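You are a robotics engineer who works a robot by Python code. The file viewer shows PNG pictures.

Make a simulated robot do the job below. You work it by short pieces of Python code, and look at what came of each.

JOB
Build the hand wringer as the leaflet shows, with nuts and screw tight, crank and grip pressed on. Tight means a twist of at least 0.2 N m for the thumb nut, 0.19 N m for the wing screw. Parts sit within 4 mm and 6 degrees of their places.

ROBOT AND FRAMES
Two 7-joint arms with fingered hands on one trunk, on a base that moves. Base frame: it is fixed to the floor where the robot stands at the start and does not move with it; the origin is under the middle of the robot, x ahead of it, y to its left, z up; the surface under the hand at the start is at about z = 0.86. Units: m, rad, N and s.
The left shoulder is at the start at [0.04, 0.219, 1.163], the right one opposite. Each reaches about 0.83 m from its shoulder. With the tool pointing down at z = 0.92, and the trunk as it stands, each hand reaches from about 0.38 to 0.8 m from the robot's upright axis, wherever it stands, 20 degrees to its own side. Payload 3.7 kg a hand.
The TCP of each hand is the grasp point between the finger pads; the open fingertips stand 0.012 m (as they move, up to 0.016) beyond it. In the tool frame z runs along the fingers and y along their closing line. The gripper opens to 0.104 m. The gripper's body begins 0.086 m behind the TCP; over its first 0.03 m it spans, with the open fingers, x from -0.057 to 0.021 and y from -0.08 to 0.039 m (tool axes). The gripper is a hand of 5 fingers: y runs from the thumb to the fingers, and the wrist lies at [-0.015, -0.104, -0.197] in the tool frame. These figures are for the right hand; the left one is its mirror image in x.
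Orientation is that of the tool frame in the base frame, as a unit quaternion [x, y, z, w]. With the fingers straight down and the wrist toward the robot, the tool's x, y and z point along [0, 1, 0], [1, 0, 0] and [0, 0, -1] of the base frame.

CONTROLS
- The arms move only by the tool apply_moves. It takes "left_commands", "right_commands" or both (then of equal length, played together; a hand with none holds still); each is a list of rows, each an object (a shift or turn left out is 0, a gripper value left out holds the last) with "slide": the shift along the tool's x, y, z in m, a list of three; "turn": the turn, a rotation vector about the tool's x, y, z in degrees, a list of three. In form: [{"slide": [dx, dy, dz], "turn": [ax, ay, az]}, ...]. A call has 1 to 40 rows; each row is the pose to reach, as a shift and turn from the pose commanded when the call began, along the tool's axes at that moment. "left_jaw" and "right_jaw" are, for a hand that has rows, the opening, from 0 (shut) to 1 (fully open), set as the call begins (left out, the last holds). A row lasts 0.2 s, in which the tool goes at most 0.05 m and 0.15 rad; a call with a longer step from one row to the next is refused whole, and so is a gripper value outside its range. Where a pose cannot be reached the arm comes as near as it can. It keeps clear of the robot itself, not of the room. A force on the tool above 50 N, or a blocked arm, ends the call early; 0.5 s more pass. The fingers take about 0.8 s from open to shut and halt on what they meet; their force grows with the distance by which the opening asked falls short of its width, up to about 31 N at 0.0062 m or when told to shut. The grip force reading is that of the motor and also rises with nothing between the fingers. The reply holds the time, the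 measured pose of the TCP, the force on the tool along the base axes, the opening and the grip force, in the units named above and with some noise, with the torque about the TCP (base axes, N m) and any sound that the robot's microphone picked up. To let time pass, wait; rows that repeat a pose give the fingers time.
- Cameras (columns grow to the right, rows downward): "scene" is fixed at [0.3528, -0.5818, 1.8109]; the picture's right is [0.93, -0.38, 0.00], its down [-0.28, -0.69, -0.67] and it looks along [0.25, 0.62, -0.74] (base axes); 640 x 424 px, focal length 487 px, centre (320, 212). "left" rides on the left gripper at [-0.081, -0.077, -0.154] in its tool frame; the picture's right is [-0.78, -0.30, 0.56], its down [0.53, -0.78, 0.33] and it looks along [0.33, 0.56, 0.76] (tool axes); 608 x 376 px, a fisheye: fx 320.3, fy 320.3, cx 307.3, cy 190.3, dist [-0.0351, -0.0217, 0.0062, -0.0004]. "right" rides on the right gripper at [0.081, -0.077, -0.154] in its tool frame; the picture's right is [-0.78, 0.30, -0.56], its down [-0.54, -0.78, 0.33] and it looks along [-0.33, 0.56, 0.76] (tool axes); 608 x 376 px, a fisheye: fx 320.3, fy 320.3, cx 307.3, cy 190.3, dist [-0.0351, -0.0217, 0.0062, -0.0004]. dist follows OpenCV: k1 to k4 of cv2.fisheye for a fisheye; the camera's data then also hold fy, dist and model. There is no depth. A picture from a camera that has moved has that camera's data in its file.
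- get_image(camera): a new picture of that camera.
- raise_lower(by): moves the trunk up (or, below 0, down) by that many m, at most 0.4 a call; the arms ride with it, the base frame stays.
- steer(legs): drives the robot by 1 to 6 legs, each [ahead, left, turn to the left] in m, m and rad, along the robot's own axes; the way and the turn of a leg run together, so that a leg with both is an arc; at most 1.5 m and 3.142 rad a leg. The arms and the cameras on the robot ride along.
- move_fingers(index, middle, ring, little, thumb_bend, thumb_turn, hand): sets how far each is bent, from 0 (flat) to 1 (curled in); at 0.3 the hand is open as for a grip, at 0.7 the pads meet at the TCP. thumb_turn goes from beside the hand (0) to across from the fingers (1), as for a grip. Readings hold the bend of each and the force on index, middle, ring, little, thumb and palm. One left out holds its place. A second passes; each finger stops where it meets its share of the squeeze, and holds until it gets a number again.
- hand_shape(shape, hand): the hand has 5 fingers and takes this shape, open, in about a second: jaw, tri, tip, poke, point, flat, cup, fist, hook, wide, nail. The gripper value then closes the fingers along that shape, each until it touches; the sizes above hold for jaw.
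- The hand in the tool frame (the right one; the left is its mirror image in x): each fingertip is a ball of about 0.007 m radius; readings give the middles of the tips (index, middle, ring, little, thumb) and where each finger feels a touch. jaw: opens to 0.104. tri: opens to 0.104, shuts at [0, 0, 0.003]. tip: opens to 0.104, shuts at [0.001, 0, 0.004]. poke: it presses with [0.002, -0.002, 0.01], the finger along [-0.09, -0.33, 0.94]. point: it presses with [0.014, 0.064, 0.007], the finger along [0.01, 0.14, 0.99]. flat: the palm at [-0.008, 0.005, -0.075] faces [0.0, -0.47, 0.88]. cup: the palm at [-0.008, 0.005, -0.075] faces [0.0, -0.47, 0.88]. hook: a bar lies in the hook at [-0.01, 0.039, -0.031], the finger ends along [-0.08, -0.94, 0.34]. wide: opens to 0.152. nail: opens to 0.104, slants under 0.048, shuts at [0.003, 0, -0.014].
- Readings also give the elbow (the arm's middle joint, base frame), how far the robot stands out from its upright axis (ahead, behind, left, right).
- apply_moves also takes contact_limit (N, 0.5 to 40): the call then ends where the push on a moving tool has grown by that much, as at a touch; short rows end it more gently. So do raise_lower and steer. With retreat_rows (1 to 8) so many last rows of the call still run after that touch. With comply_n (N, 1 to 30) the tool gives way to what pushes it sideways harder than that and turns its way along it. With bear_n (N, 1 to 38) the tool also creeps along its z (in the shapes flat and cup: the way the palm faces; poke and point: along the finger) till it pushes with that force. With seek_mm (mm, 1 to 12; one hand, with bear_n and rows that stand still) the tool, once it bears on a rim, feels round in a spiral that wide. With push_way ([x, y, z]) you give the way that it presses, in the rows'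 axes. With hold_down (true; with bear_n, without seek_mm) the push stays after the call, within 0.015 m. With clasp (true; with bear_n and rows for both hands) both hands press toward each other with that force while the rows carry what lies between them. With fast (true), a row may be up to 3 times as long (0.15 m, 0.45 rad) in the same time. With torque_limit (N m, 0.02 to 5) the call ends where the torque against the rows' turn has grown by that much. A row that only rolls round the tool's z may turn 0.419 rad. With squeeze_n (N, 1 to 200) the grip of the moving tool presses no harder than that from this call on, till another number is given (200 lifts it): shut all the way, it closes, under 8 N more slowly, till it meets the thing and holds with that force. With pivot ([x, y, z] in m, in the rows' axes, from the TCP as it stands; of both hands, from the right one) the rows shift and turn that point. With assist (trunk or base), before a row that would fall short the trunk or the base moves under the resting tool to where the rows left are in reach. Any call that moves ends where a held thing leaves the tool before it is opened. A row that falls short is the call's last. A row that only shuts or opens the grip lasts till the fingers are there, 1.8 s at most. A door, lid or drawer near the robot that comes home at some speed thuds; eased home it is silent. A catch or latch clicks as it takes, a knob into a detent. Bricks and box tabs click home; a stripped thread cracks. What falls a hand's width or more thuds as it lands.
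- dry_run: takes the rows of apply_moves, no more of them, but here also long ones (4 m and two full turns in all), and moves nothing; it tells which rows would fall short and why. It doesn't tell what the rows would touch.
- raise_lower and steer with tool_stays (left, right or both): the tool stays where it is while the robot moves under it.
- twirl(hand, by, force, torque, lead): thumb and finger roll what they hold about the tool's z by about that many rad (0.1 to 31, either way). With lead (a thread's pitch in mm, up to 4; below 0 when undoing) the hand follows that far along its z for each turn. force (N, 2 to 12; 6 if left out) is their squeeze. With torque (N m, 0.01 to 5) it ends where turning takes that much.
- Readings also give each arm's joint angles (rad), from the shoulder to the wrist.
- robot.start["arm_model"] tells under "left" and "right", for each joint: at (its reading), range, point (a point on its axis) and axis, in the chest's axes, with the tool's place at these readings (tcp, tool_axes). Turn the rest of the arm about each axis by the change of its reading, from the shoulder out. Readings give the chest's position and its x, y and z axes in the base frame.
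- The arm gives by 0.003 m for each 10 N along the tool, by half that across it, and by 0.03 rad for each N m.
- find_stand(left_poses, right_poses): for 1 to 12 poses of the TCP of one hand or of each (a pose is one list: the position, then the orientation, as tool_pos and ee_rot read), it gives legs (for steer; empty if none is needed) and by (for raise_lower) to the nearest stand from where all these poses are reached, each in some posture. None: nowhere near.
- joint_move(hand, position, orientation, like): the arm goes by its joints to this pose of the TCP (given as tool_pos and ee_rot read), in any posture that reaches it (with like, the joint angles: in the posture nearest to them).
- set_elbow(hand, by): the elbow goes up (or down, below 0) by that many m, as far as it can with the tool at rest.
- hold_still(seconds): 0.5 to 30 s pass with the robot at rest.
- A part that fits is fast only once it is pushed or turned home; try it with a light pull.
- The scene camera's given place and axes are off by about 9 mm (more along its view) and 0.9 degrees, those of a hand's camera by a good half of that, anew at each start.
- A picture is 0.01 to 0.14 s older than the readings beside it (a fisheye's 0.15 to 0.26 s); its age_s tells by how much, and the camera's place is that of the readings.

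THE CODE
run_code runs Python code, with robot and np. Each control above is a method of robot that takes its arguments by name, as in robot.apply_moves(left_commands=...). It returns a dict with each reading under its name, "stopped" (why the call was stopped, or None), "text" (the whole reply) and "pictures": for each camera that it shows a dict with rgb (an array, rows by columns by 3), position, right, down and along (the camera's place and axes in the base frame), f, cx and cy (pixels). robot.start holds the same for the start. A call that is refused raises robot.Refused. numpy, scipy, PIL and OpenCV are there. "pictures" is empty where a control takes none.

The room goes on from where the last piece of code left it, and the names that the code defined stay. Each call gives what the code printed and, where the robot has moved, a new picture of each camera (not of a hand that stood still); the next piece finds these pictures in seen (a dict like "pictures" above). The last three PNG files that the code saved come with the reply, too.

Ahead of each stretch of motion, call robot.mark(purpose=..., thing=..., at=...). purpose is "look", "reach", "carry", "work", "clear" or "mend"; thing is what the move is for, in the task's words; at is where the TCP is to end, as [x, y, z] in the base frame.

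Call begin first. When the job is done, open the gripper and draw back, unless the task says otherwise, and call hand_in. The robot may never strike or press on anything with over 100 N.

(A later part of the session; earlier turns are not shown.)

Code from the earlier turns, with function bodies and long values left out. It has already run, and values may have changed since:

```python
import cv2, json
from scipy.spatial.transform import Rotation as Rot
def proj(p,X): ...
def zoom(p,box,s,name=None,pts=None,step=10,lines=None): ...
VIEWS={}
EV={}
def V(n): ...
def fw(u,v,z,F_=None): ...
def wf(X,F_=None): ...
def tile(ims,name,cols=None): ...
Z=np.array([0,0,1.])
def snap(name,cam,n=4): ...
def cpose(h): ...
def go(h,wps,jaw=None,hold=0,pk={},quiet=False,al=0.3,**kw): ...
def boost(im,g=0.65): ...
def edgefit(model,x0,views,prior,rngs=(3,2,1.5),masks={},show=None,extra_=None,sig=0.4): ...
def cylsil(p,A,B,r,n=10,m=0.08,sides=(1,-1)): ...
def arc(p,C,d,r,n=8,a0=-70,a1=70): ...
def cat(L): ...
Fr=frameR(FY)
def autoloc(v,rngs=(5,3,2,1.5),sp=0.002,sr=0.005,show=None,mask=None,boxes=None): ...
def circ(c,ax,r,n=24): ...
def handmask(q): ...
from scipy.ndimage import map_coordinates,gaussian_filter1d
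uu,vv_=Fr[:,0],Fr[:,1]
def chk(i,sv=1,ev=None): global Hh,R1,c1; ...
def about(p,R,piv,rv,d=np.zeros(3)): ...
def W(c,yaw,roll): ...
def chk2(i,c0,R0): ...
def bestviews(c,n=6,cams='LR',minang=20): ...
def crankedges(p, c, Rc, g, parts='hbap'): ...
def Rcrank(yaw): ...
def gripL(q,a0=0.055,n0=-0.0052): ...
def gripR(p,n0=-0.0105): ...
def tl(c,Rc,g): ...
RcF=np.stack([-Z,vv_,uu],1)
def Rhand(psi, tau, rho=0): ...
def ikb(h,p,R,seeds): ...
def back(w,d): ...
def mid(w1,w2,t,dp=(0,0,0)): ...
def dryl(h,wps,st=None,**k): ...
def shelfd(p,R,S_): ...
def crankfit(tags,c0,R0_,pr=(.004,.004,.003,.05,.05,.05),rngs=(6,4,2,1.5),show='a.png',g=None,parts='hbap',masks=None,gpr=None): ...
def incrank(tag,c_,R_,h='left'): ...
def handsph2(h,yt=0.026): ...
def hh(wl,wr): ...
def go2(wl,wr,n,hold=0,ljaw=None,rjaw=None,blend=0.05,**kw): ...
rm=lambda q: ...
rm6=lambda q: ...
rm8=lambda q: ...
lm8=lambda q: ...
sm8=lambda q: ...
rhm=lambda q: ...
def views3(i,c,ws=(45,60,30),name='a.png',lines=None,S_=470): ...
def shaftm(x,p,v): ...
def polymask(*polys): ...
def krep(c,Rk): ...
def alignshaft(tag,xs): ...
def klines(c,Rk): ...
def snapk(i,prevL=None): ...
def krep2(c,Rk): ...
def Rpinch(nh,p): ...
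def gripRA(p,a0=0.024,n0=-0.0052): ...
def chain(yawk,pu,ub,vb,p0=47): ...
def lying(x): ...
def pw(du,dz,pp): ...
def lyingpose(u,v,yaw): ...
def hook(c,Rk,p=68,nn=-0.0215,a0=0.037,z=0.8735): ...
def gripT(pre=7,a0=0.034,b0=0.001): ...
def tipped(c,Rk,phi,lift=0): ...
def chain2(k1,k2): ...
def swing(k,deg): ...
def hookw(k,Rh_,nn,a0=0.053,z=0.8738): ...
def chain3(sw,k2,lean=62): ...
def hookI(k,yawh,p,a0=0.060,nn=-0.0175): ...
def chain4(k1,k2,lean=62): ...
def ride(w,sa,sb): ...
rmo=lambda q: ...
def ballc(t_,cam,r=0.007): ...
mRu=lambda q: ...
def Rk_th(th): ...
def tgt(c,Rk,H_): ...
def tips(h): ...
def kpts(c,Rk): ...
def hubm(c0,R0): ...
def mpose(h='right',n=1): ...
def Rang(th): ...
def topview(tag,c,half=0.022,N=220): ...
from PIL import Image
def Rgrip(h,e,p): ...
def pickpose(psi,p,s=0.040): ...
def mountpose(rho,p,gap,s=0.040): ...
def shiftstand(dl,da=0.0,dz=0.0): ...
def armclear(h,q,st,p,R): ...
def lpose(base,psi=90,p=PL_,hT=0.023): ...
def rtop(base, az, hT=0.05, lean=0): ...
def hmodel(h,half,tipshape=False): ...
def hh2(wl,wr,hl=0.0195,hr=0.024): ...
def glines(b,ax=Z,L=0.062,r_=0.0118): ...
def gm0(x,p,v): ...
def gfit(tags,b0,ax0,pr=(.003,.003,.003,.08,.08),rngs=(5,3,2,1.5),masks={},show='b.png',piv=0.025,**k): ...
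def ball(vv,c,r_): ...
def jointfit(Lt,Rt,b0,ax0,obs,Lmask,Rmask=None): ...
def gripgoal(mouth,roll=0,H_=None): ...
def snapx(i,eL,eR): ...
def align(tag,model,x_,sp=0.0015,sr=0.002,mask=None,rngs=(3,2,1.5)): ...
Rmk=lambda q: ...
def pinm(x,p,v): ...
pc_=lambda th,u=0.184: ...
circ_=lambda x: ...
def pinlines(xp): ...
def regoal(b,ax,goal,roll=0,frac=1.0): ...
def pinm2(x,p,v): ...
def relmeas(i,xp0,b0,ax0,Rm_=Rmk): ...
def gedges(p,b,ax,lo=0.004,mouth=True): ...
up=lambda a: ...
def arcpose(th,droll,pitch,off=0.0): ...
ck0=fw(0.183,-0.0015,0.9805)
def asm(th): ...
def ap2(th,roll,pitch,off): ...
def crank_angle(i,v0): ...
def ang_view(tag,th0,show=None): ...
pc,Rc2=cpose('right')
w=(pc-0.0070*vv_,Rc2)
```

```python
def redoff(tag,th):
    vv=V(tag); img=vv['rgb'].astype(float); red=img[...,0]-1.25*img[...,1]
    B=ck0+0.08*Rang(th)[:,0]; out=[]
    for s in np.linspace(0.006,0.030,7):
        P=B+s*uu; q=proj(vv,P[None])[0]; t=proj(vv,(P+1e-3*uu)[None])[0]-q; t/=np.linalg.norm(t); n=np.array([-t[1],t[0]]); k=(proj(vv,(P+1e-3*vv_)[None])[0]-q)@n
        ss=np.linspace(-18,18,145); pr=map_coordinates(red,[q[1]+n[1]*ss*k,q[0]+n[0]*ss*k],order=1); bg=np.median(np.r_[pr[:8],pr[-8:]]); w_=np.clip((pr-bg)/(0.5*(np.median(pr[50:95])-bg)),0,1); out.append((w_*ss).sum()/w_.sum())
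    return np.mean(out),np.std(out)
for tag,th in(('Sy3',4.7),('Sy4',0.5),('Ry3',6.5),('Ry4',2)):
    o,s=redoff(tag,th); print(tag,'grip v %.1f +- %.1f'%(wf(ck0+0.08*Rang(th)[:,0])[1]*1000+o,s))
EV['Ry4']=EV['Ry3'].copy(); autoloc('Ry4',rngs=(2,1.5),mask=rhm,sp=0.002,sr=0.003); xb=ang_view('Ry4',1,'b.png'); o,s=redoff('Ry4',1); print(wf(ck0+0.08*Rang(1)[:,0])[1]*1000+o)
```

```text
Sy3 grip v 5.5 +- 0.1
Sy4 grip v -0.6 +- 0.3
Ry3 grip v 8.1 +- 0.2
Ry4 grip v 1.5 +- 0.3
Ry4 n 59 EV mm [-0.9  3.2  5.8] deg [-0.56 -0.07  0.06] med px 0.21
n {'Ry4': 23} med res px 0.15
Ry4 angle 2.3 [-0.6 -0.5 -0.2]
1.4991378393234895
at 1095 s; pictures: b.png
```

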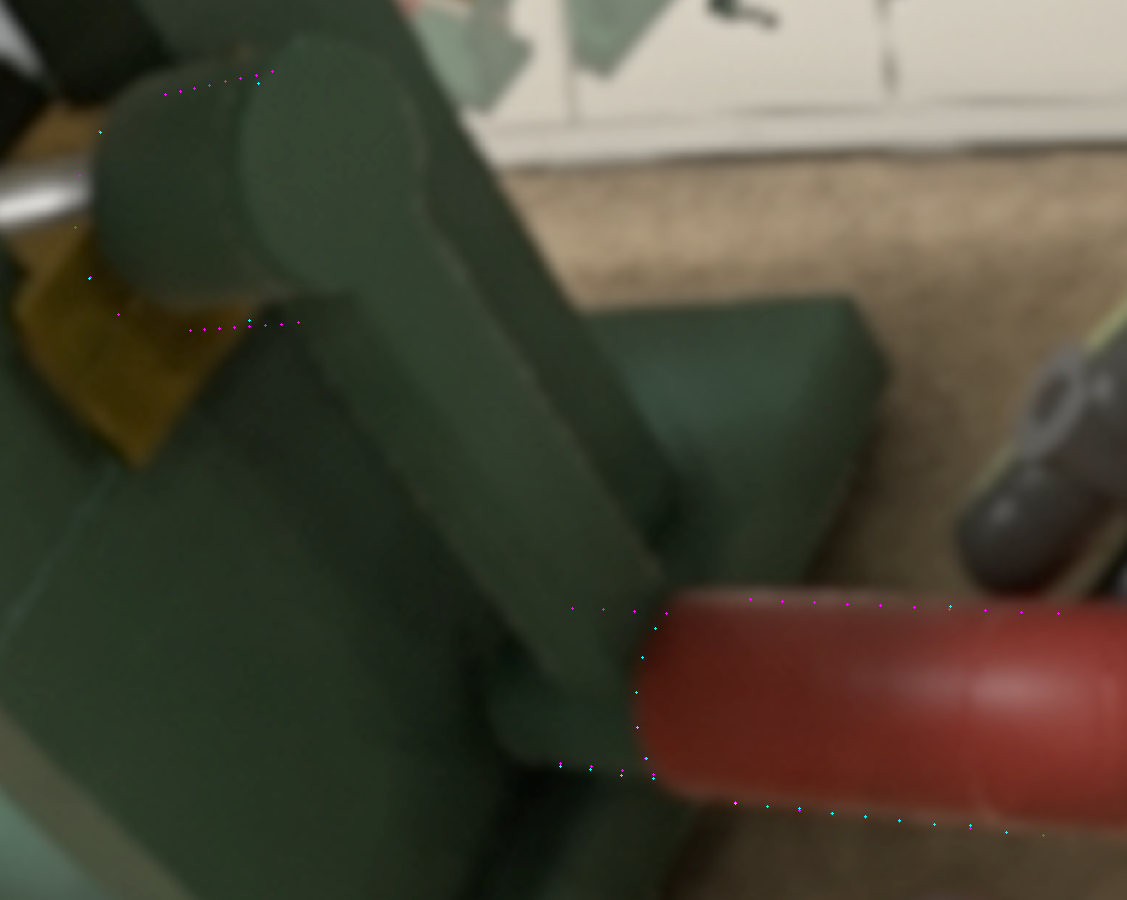

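```python
sr=cpose('right')
Rend=Rot.from_rotvec(np.radians(15)*(-vv_)).as_matrix()@Rot.from_rotvec(np.radians(12)*uu).as_matrix()@sr[1]
w1=(sr[0]+0.004*vv_+0.035*uu+0.028*Z,sr[1]); w2=(fw(0.33,-0.06,1.07),Rend)
print(dryl('right',[w1,w2],blend=0.03))
robot.mark(purpose='clear',thing='red grip',at=w2[0].tolist())
r=go('right',[w1,w2],jaw=0.6,hold=3,pk=dict(blend=0.03,n=10),al=0)
snap('Ry5','right'); snap('Ly5','left'); snap('Sy5','scene',12); EV['Sy5']=EV['Sf1'].copy(); EV['Ry5']=EV['Rx1'].copy(); EV['Ly5']=np.zeros(6)
autoloc('Ry5',rngs=(5,3,2,1.5),mask=rhm,sp=0.004,sr=0.004); autoloc('Ly5',rngs=(5,3,2,1.5),mask=handmask,sp=0.003,sr=0.004)
o,s=redoff('Sy5',0.5); print('grip v',wf(ck0+0.08*Rang(0.5)[:,0])[1]*1000+o)
vv=dict(V('Sy5')); vv['rgb']=boost(vv['rgb'],0.75); tile([zoom(vv,(255,178,455,412),5)],'a.png')
ims=[]
for n,box,s in(('Ly5',(420,0,608,220),4),('Ry5',(60,0,330,300),3)):
    vv=dict(V(n)); vv['rgb']=boost(vv['rgb'],0.7); ims.append(zoom(vv,box,s))
tile(ims,'b.png')
```

```text
(7, 'every row is in reach')
  >> left_mean force: [-0.09, 0.05, -0.07] | right_mean force: [-0.18, -0.09, 0.03] | right joints allow a turn about the tool's z of: [0.0, -1.745]
right t 1098.5 p [0.6776, -0.4354, 1.07] F [-0.3, 0.9, 0.8] M [-0.04, 0.01, 0.04] w 0.0627 ff [0.1, 0.0, 0.0, 0.0, 0.0, 0.0] q [1.82, 1.695, -1.737, 1.749, -0.714, 0.82, 2.916]
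  err mm [1.7 0.8 0. ] deg [-0.02 -0.1   0.03]
Ry5 n 113 EV mm [-1.9  2.6 -1.1] deg [ 0.04 -0.02  0.01] med px 0.2
Ly5 n 93 EV mm [-0.1  0.7  0.2] deg [-0.25  0.39 -0.2 ] med px 0.23
grip v -0.8371287606924778
at 1099 s; pictures: scene, right, a.png, b.png
```

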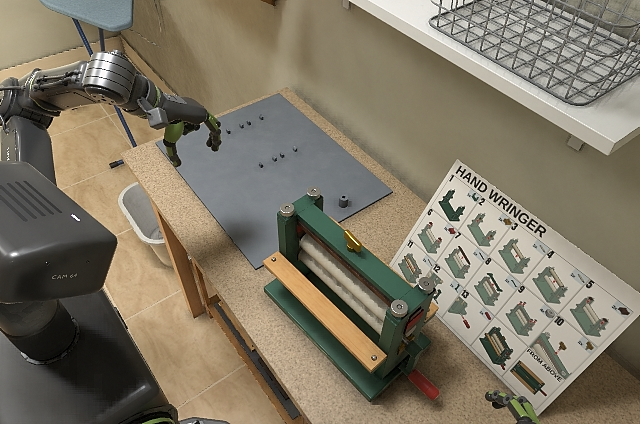

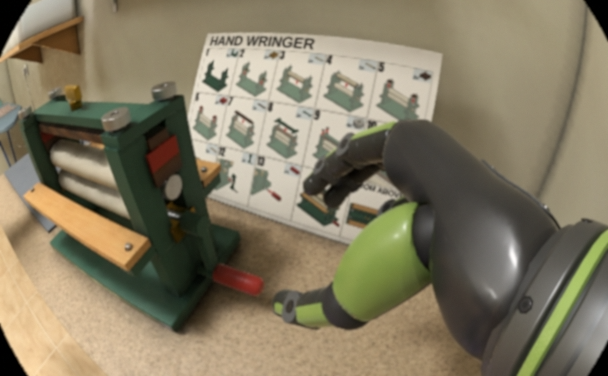

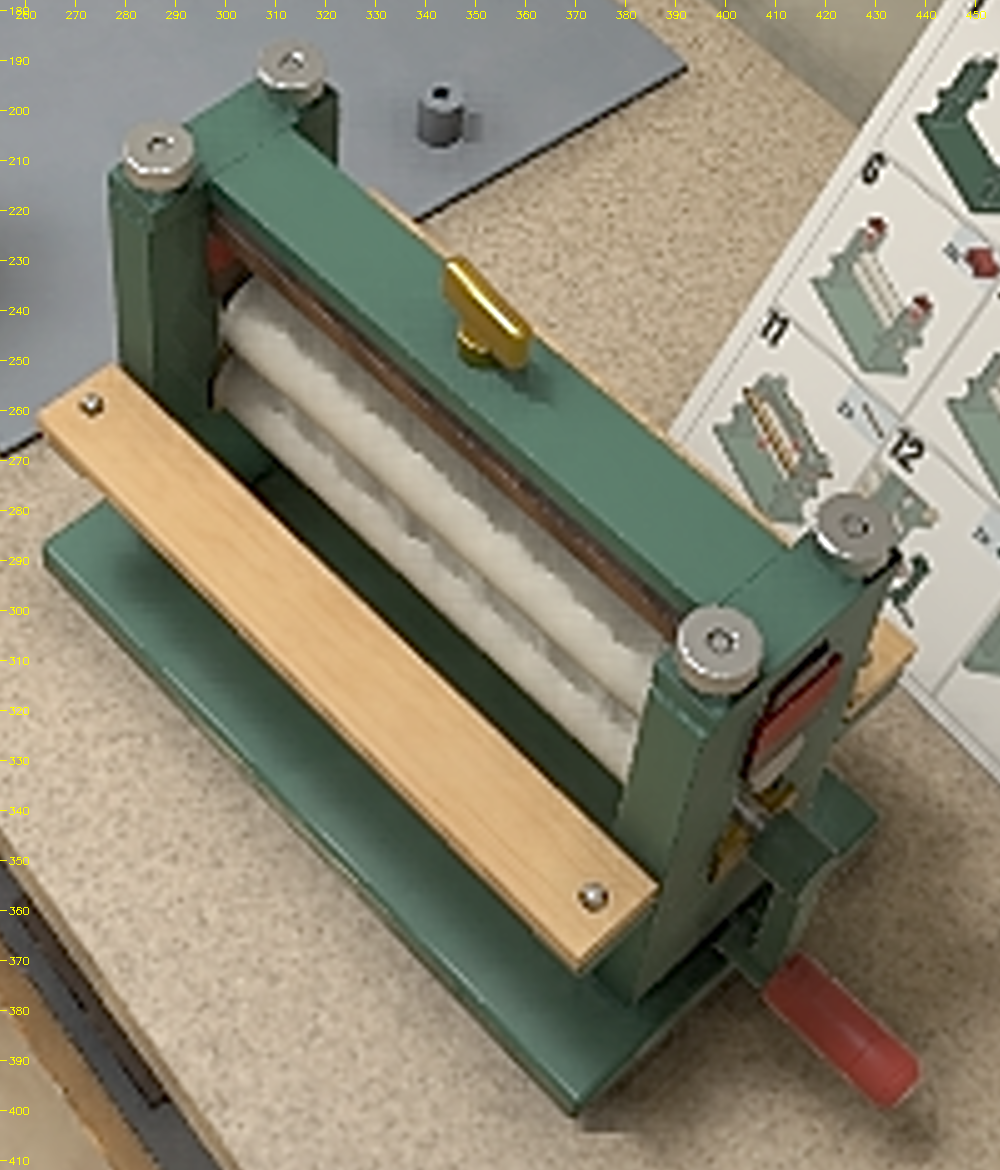

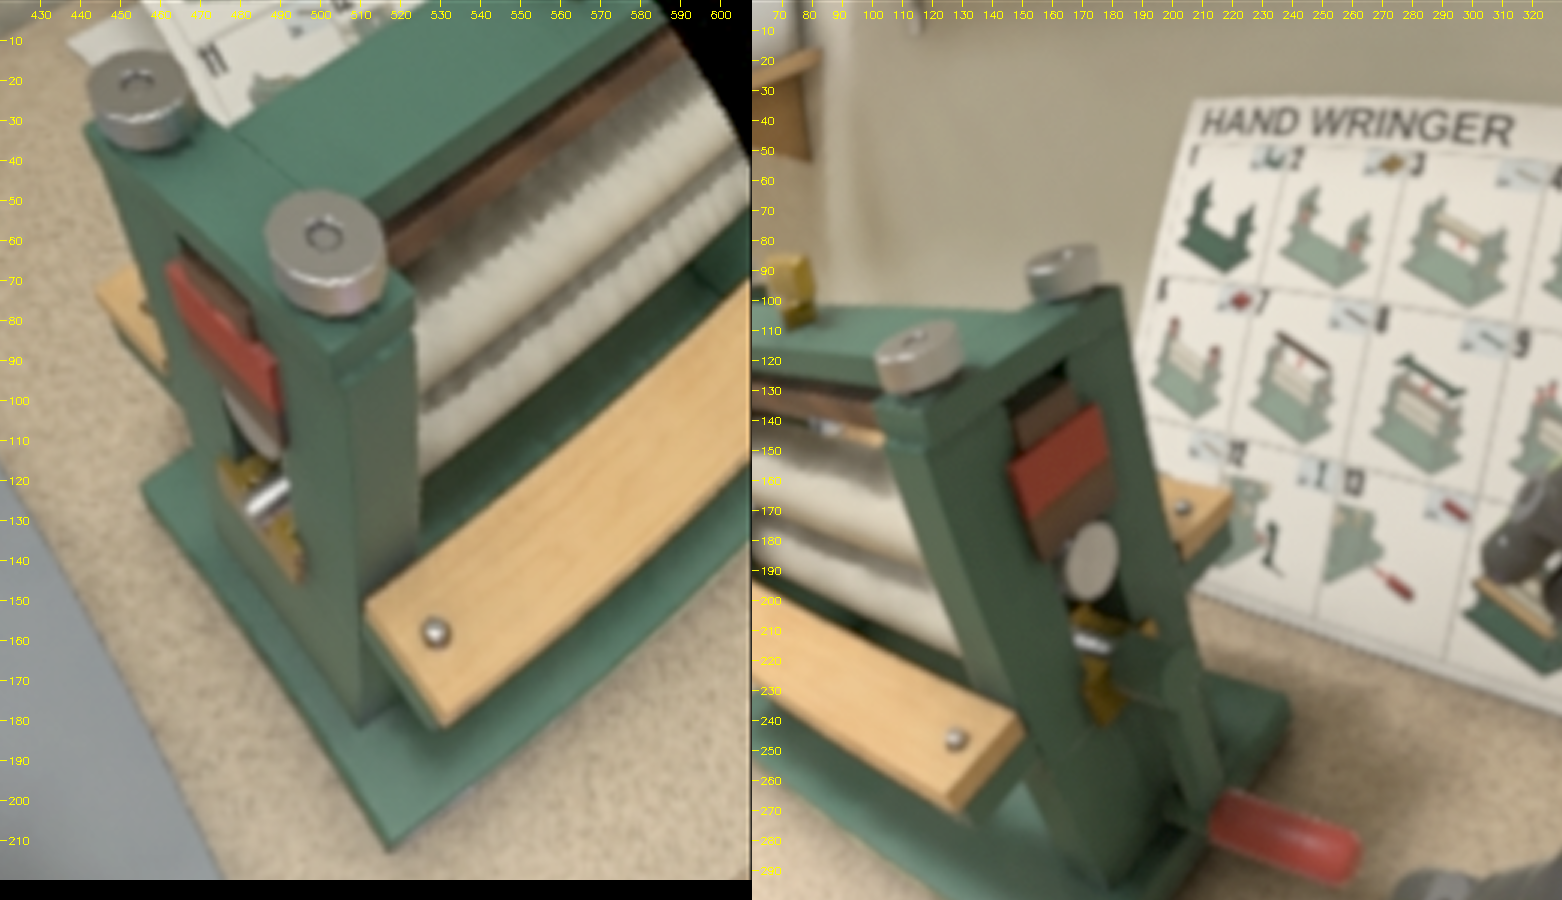

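```python
Sv=[k for k in VIEWS if k[0]=='S' or VIEWS[k].get('cam')=='scene']; print(len(Sv),Sv[-70:])
up=lambda a,s=7:cv2.resize(np.clip(a,0,255).astype(np.uint8),None,fx=s,fy=s,interpolation=cv2.INTER_CUBIC)
def cmp3(a,b,box,s):
    A=V(a)['rgb'].astype(float)[box[1]:box[3],box[0]:box[2]]; B=V(b)['rgb'].astype(float)[box[1]:box[3],box[0]:box[2]]
    return np.hstack([up(A,s),up(B,s),up(128+2*(B*np.median(A)/np.median(B)-A),s)])
Image.fromarray(cmp3('Sw2','Sy5',(258,182,440,375),3.5)).save('a.png')
Image.fromarray(np.vstack([cmp3('Su9','Sy5',(285,225,335,275),12),cmp3('Su9','Sy5',(385,300,435,358),12)])).save('b.png')
```

```text
166 ['Sp5', 'Sp6', 'Sq1', 'Sq2', 'Sq6', 'Sq7', 'Sq8', 'Sq9', 'Sqa', 'Sqb', 'Sr6', 'Sr7', 'Sr8', 'Sr9', 'Ss0', 'Ss1', 'Ss2', 'Ss4', 'Ss5', 'Ss6', 'Ss8', 'Ss9', 'St0', 'St1', 'St2', 'St3', 'St4', 'St5', 'St6', 'St7', 'St8', 'Su1', 'Su2', 'Su3', 'Su4', 'Su5', 'Su9', 'Sv0', 'Sv1', 'Sv2', 'Sv3', 'Sv4', 'Sv5', 'Sv7', 'Sv8', 'Sv9', 'Sw0', 'Sw1', 'Sw2', 'Sw3', 'Sw5', 'Sw6', 'Sw7', 'Sw8', 'Sx0', 'Sx1', 'Sx2', 'Sx3', 'Sx4', 'Sx5', 'Sx6', 'Sx7', 'Sx8', 'Sx9', 'Sy0', 'Sy1', 'Sy2', 'Sy3', 'Sy4', 'Sy5']
at 1099 s; pictures: a.png, b.png
```

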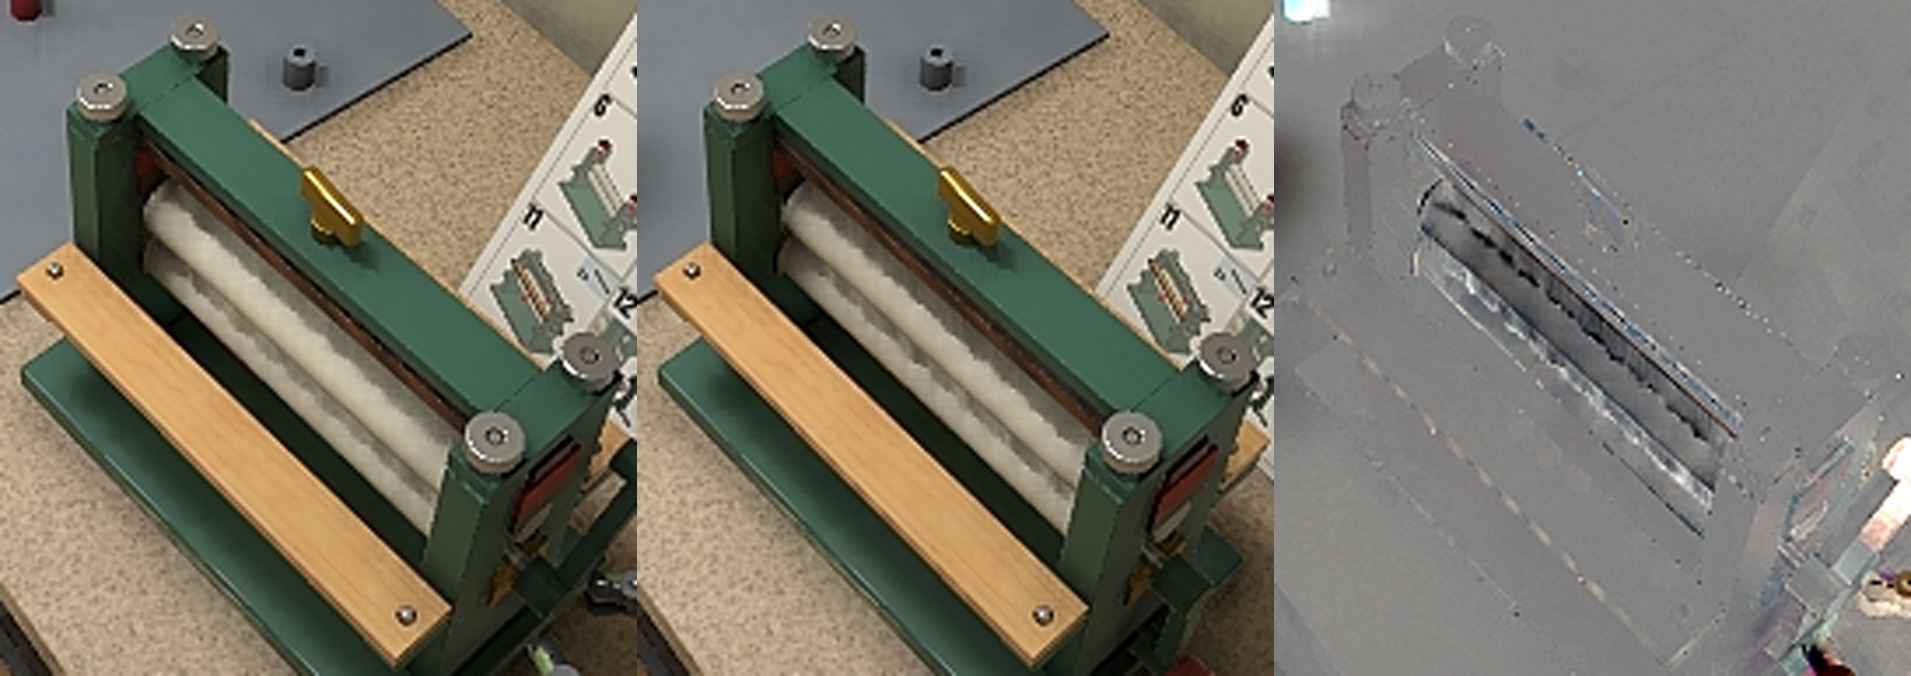

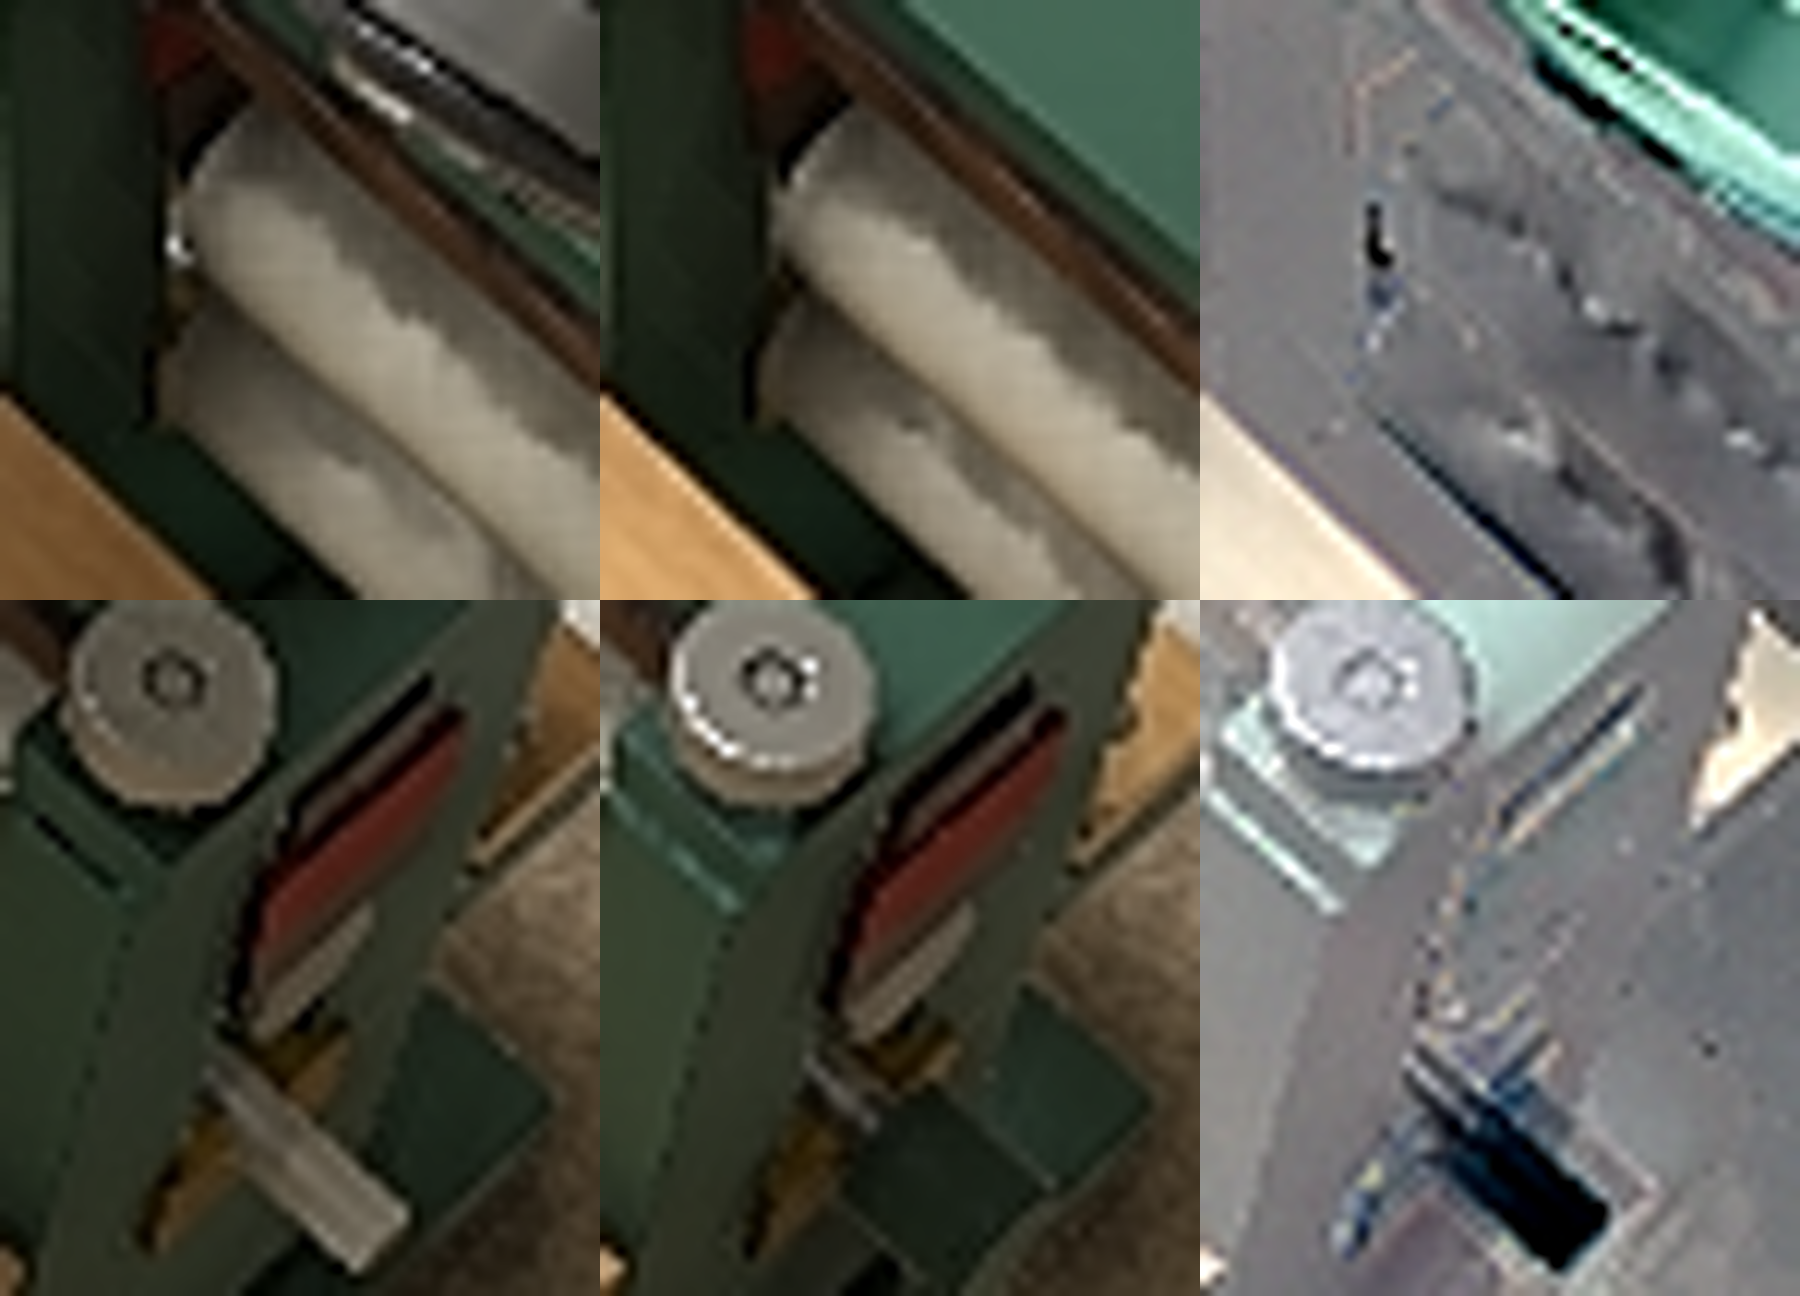

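```python
def discm(x,p,v):
    C=fw(x[0],x[1],x[2]); return cat([arc(p,C,uu,x[3],20,-170,170)])
Rt=['Ry5','Ry3','Rv5','Rx8','Rw1']
ims=[]
x0=[0.156,-0.0005,1.023,0.012]
for n in Rt+['Sy5']:
    vv=dict(V(n)); vv['rgb']=boost(vv['rgb'],0.7); q=proj(vv,fw(*x0[:3])[None])[0]; w_=30 if n[0]=='R' else 12
    ims.append(zoom(vv,(q[0]-w_,q[1]-w_,q[0]+w_,q[1]+w_),320/2/w_,lines=circ(fw(*x0[:3]),uu,0.012,20),step=0))
tile(ims,'a.png')
xd=edgefit(discm,x0,Rt,[.003,.002,.003,.001],rngs=(5,3,2,1.5),show='b.png'); print('right disc',np.round(xd,4))
ims=[]
for n in('Ly5','Lx8'):
    if n=='Lx8': autoloc('Lx8',rngs=(5,3,2,1.5),mask=handmask,sp=0.003,sr=0.004)
    vv=dict(V(n)); vv['rgb']=boost(vv['rgb'],0.6); q=proj(vv,fw(-0.152,0,1.005)[None])[0]; w_=32
    ims.append(zoom(vv,(q[0]-w_,q[1]-w_,q[0]+w_,q[1]+w_),700/2/w_,lines=None if n=='Lx8' else circ(fw(-0.152,xd[1],xd[2]),uu,xd[3],20)+circ(fw(-0.152,-0.0015,0.9808),uu,0.006,14)))
tile(ims,'c.png')
```

```text
n {'Ry5': 20, 'Ry3': 20, 'Rv5': 19, 'Rx8': 7, 'Rw1': 17} med res px 0.34
right disc [ 0.1581 -0.0006  1.0256  0.0127]
Lx8 n 92 EV mm [ 0.2  1.4 -1. ] deg [-0.34  0.13 -0.07] med px 0.2
at 1099 s; pictures: a.png, b.png, c.png
```

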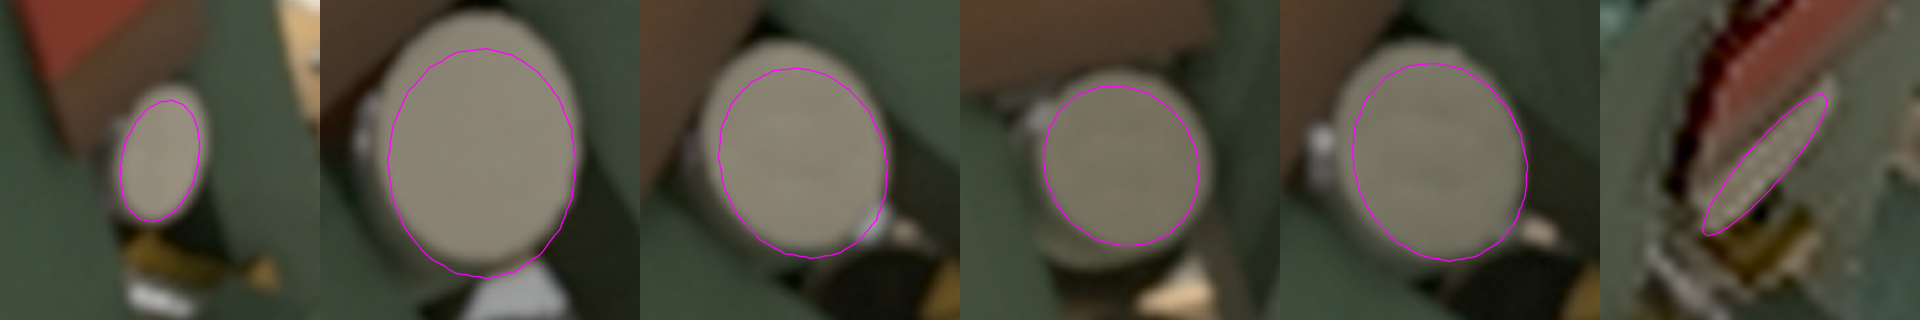

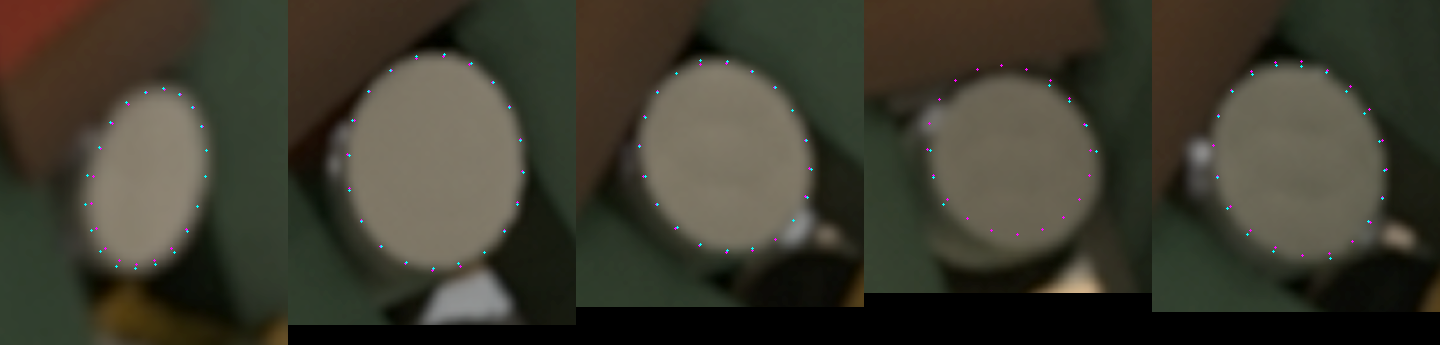

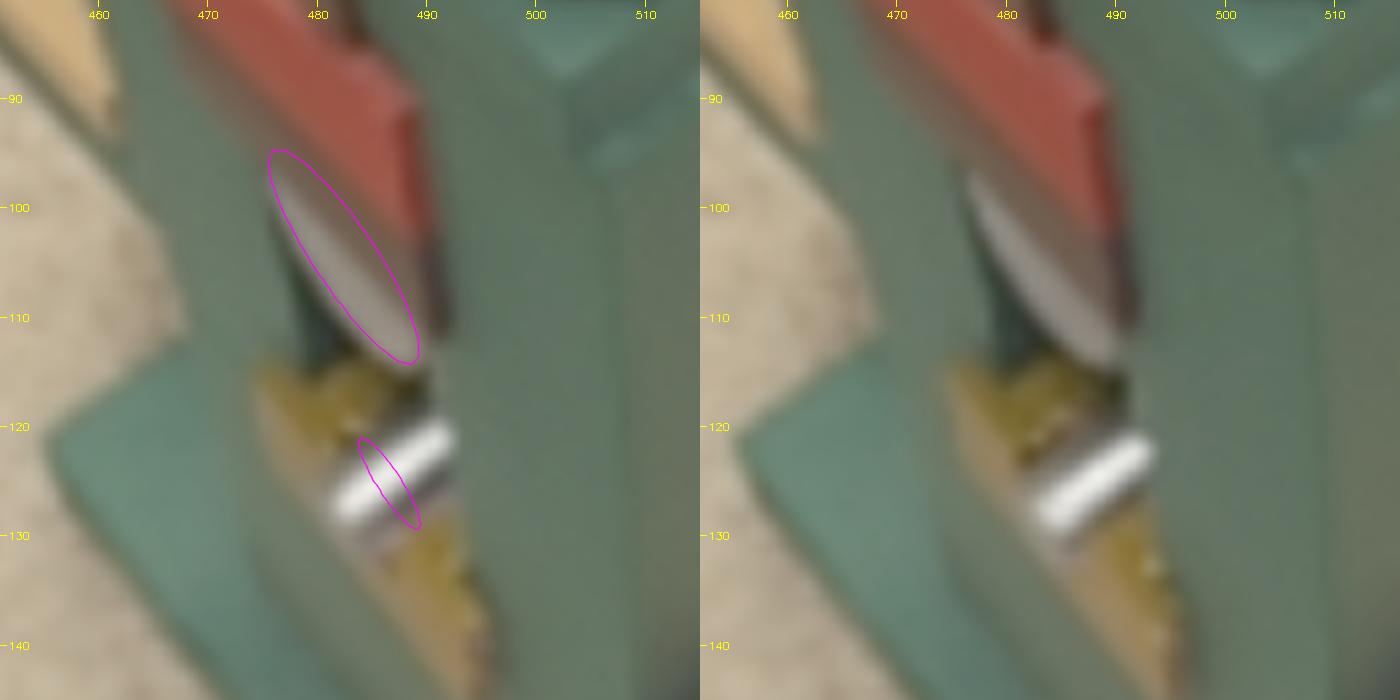

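```python
keys=list(VIEWS); print(len(keys))
cands=[]
for k_,n in enumerate(keys):
    if VIEWS[n].get('cam') not in('left','right'): continue
    try: vv=V(n)
    except Exception: continue
    for s,nm in((-1,'L'),(1,'R')):
        C=fw(s*0.155,0,1.025); d=vv['position']-C; D=np.linalg.norm(d); c=(d@uu)*s/D
        if 0.25<c<0.9 and D<0.45 and (-d@vv['along'])/D>0.5:
            q=proj(vv,C[None])[0]
            if 20<q[0]<588 and 20<q[1]<356: cands.append((k_,n,nm,round(D,2),round(c,2),n in EV))
print([c for c in cands if c[2]=='L'])
```

```text
534
[(1, 'R0', 'L', np.float64(0.38), np.float64(0.36), True), (18, 'L4', 'L', np.float64(0.4), np.float64(0.79), True), (20, 'L5', 'L', np.float64(0.4), np.float64(0.79), False), (21, 'L6', 'L', np.float64(0.23), np.float64(0.28), True), (24, 'L7', 'L', np.float64(0.21), np.float64(0.36), False), (27, 'L8', 'L', np.float64(0.21), np.float64(0.36), False), (29, 'L9', 'L', np.float64(0.21), np.float64(0.32), False), (57, 'L21', 'L', np.float64(0.27), np.float64(0.28), True), (60, 'L22', 'L', np.float64(0.26), np.float64(0.3), True), (63, 'Lb5', 'L', np.float64(0.25), np.float64(0.31), True), (66, 'Lb6', 'L', np.float64(0.25), np.float64(0.29), True), (67, 'Lb7', 'L', np.float64(0.25), np.float64(0.29), True), (68, 'Lb8', 'L', np.float64(0.21), np.float64(0.33), True), (69, 'Lb9', 'L', np.float64(0.28), np.float64(0.26), True), (107, 'Ld3', 'L', np.float64(0.27), np.float64(0.27), True), (183, 'Li5', 'L', np.float64(0.28), np.float64(0.27), True), (199, 'Lj7', 'L', np.float64(0.28), np.float64(0.25), True), (517, 'Lx8', 'L', np.float64(0.36), np.float64(0.26), True), (532, 'Ly5', 'L', np.float64(0.36), np.float64(0.26), True)]
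at 1099 s; pictures: none, as the robot has not moved
```

```python
def endm(s,zc,vc=-0.0007):
    def m(x,p,v):
        C=fw(x[0],vc,zc+x[2]); return cat([arc(p,C,uu,x[1],12,-50,60)])
    return m
ims=[]
for n,s in(('Sy5',-1),('Lx0',-1),('Ry5',-1),('Ly5',1)):
    vv=dict(V(n)); vv['rgb']=boost(vv['rgb'],0.7); q=proj(vv,fw(s*0.124,-0.01,1.005)[None])[0]; w_=20 if n[0]=='S' else 36
    L_=circ(fw(s*0.124,-0.0007,1.0256),uu,0.0223,28)+circ(fw(s*0.124,-0.0015,0.9808),uu,0.0223,28)+[(fw(s*0.128,-0.019,0.97),fw(s*0.128,-0.019,1.06))]
    print(n,q); ims.append(zoom(vv,(q[0]-w_,q[1]-w_,q[0]+w_,q[1]+w_),480/2/w_,lines=L_))
tile(ims,'a.png')
c2=[]
for k_,n in enumerate(keys):
    if VIEWS[n].get('cam') not in('left','right') or n not in EV: continue
    vv=V(n); C=fw(0.125,0,1.02); d=vv['position']-C; D=np.linalg.norm(d); dl=Fr.T@d
    if k_>150 and dl[0]<-0.02 and abs(dl[1])>0.45*dl[2] and D<0.5 and (-d@vv['along'])/D>0.5:
        q=proj(vv,C[None])[0]
        if 30<q[0]<578 and 20<q[1]<356 and (handmask if n[0]=='L' else rhm)(q[None])[0]: c2.append((k_,n,np.round(dl,2).tolist()))
print(c2)
```

```text
Sy5 [301.5726 244.5873]
Lx0 [239.7678 347.2686]
Ry5 [ 58.3212 165.6167]
Ly5 [606.6715  27.1542]
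[(155, 'Lh3', [-0.27, -0.15, 0.29]), (158, 'Lh4', [-0.28, -0.14, 0.27]), (161, 'Lh5', [-0.28, -0.14, 0.26]), (164, 'Lh6', [-0.27, -0.14, 0.26]), (170, 'Lh8', [-0.25, -0.14, 0.26]), (178, 'Li2', [-0.3, -0.14, 0.26]), (181, 'Li3', [-0.3, -0.14, 0.26]), (182, 'Li4', [-0.33, -0.13, 0.26]), (279, 'Lo1', [-0.21, -0.13, 0.24]), (282, 'Lo2', [-0.22, -0.13, 0.24]), (285, 'Lo3', [-0.24, -0.12, 0.24]), (291, 'Lo5', [-0.23, -0.13, 0.24]), (294, 'Lo6', [-0.23, -0.13, 0.24]), (351, 'Lr6', [-0.04, -0.18, 0.16]), (354, 'Lr7', [-0.04, -0.17, 0.14]), (357, 'Lr8', [-0.04, -0.17, 0.13]), (360, 'Lr9', [-0.04, -0.17, 0.13])]
at 1099 s; pictures: a.png
```

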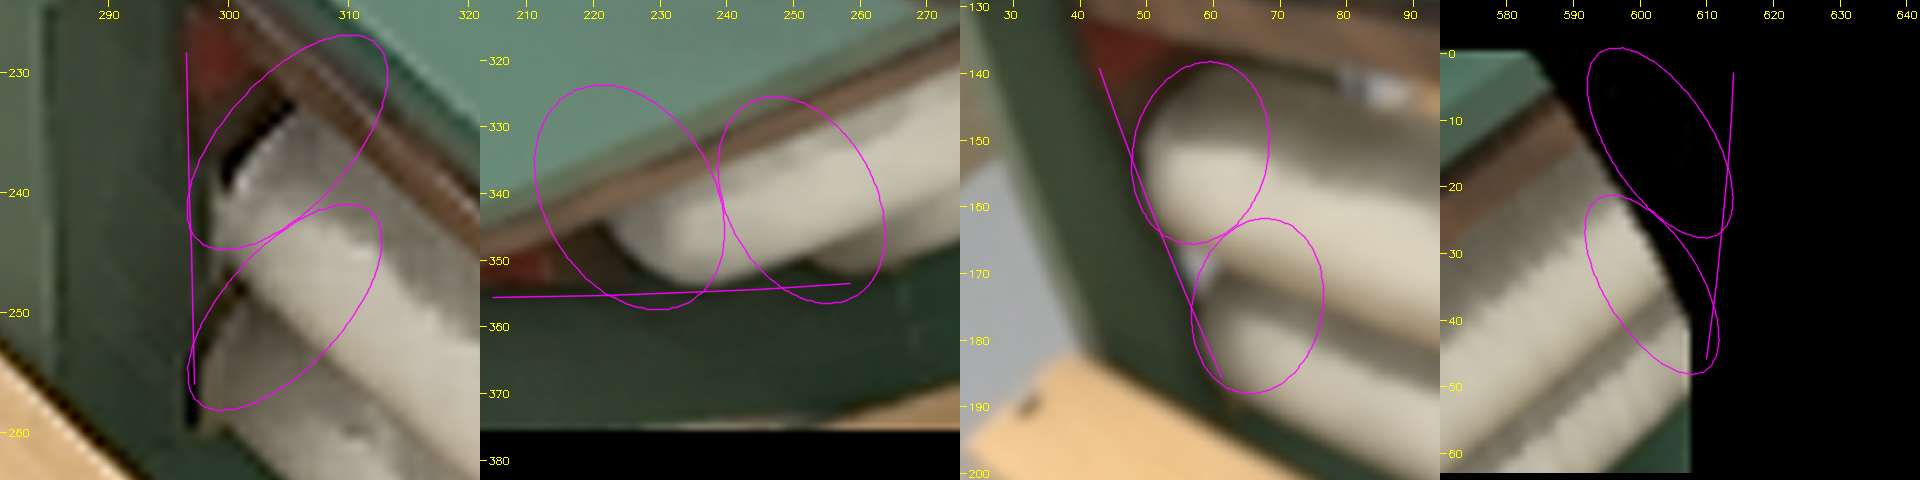

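```python
def endm(zc,vc,a0,a1,s):
    def m(x,p,v):
        C=fw(x[0],vc,zc); w=p['position']-C; w=w-uu*(w@uu); w/=np.linalg.norm(w); a_=np.arctan2(w@Z,-(w@vv_))
        t=np.radians(np.linspace(a0,a1,10))[:,None]; er=-np.cos(t)*vv_+np.sin(t)*Z; et=np.sin(t)*vv_+np.cos(t)*Z
        return C+0.0219*er,et
    return m
res={}
ims=[]
for nm,zc,vc,a0,a1 in(('up',1.0256,-0.0007,5,55),('lo',0.9808,-0.0015,-5,35)):
    for n in('Sy5','Lx0','Lv5','Ry5'):
        x=edgefit(endm(zc,vc,a0,a1,-1),[-0.118 if nm=='up' else -0.120],[n],[0.005],rngs=(2,1.5)); res[nm,n]=round(x[0]*1000,1)
print(res)
for n in('Lo1','Lo3','Lo6','Lr6','Lr8'):
    vv=dict(V(n)); vv['rgb']=boost(vv['rgb'],0.7); q=proj(vv,fw(0.122,-0.01,1.005)[None])[0]; w_=36 if n[1]=='o' else 60
    L_=circ(fw(0.123,-0.0007,1.0256),uu,0.022,28)+circ(fw(0.120,-0.0015,0.9808),uu,0.022,28)
    ims.append(zoom(vv,(q[0]-w_,q[1]-w_,q[0]+w_,q[1]+w_),384/2/w_,lines=L_,step=0))
tile(ims,'a.png')
```

```text
n {'Sy5': 10} med res px 0.18
n {'Lx0': 0} med res px nan
n {'Lv5': 8} med res px 0.43
n {'Ry5': 10} med res px 0.1
n {'Sy5': 10} med res px 0.03
n {'Lx0': 0} med res px nan
n {'Lv5': 3} med res px 0.3
n {'Ry5': 10} med res px 0.05
{('up', 'Sy5'): np.float64(-116.6), ('up', 'Lx0'): np.float64(-118.0), ('up', 'Lv5'): np.float64(-115.3), ('up', 'Ry5'): np.float64(-114.2), ('lo', 'Sy5'): np.float64(-120.3), ('lo', 'Lx0'): np.float64(-120.0), ('lo', 'Lv5'): np.float64(-116.1), ('lo', 'Ry5'): np.float64(-117.5)}
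at 1099 s; pictures: a.png
```

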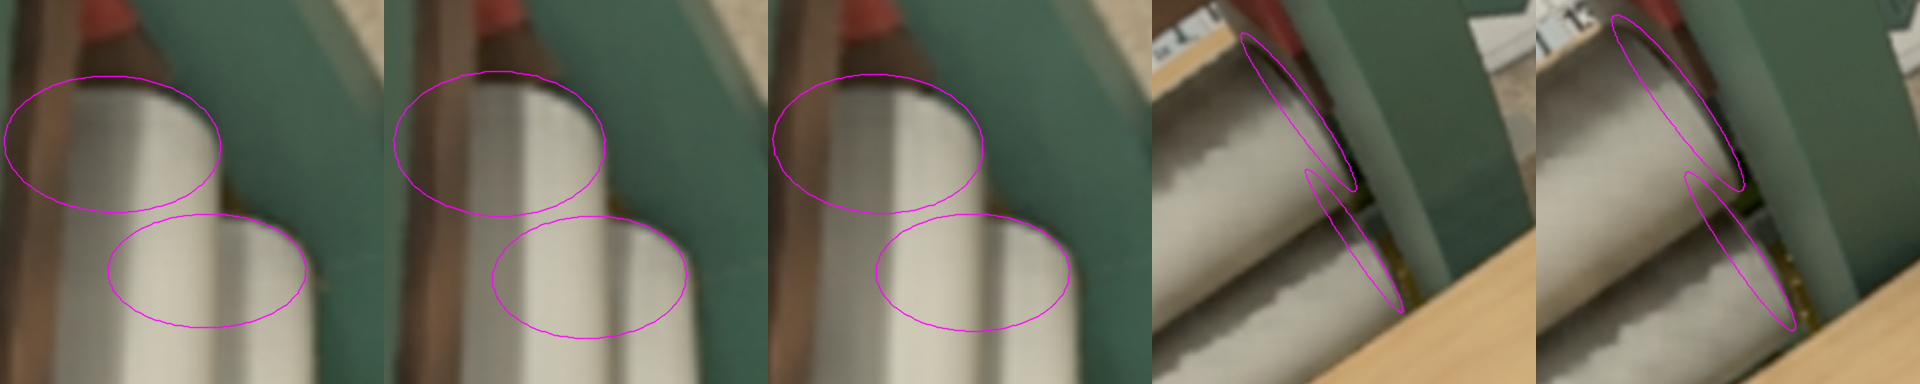

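```python
tags=[k for k in Sv if k[:2] in('Sn','So','Sp','Sq')]; print(tags)
sel=tags[::max(1,len(tags)//7)][:8]+['Sy5']
rows_=[]
for box in((338,222,368,256),(276,198,298,220),(302,181,324,203),(388,296,410,318),(415,273,437,295)):
    rows_.append(np.hstack([cv2.resize(V(t)['rgb'][box[1]:box[3],box[0]:box[2]].astype(np.uint8),(200,200),interpolation=cv2.INTER_CUBIC) for t in sel]))
print(sel); Image.fromarray(np.vstack(rows_)).save('a.png')
```

```text
['Sn1', 'Sn3', 'Sn4', 'Sn5', 'Sn6', 'Sn7', 'Sn8', 'Sn9', 'So1', 'So2', 'So3', 'So4', 'So5', 'So6', 'So7', 'So8', 'So9', 'Sp1', 'Sp5', 'Sp6', 'Sq1', 'Sq2', 'Sq6', 'Sq7', 'Sq8', 'Sq9', 'Sqa', 'Sqb']
['Sn1', 'Sn6', 'So1', 'So5', 'So9', 'Sq1', 'Sq8', 'Sy5']
at 1099 s; pictures: a.png
```

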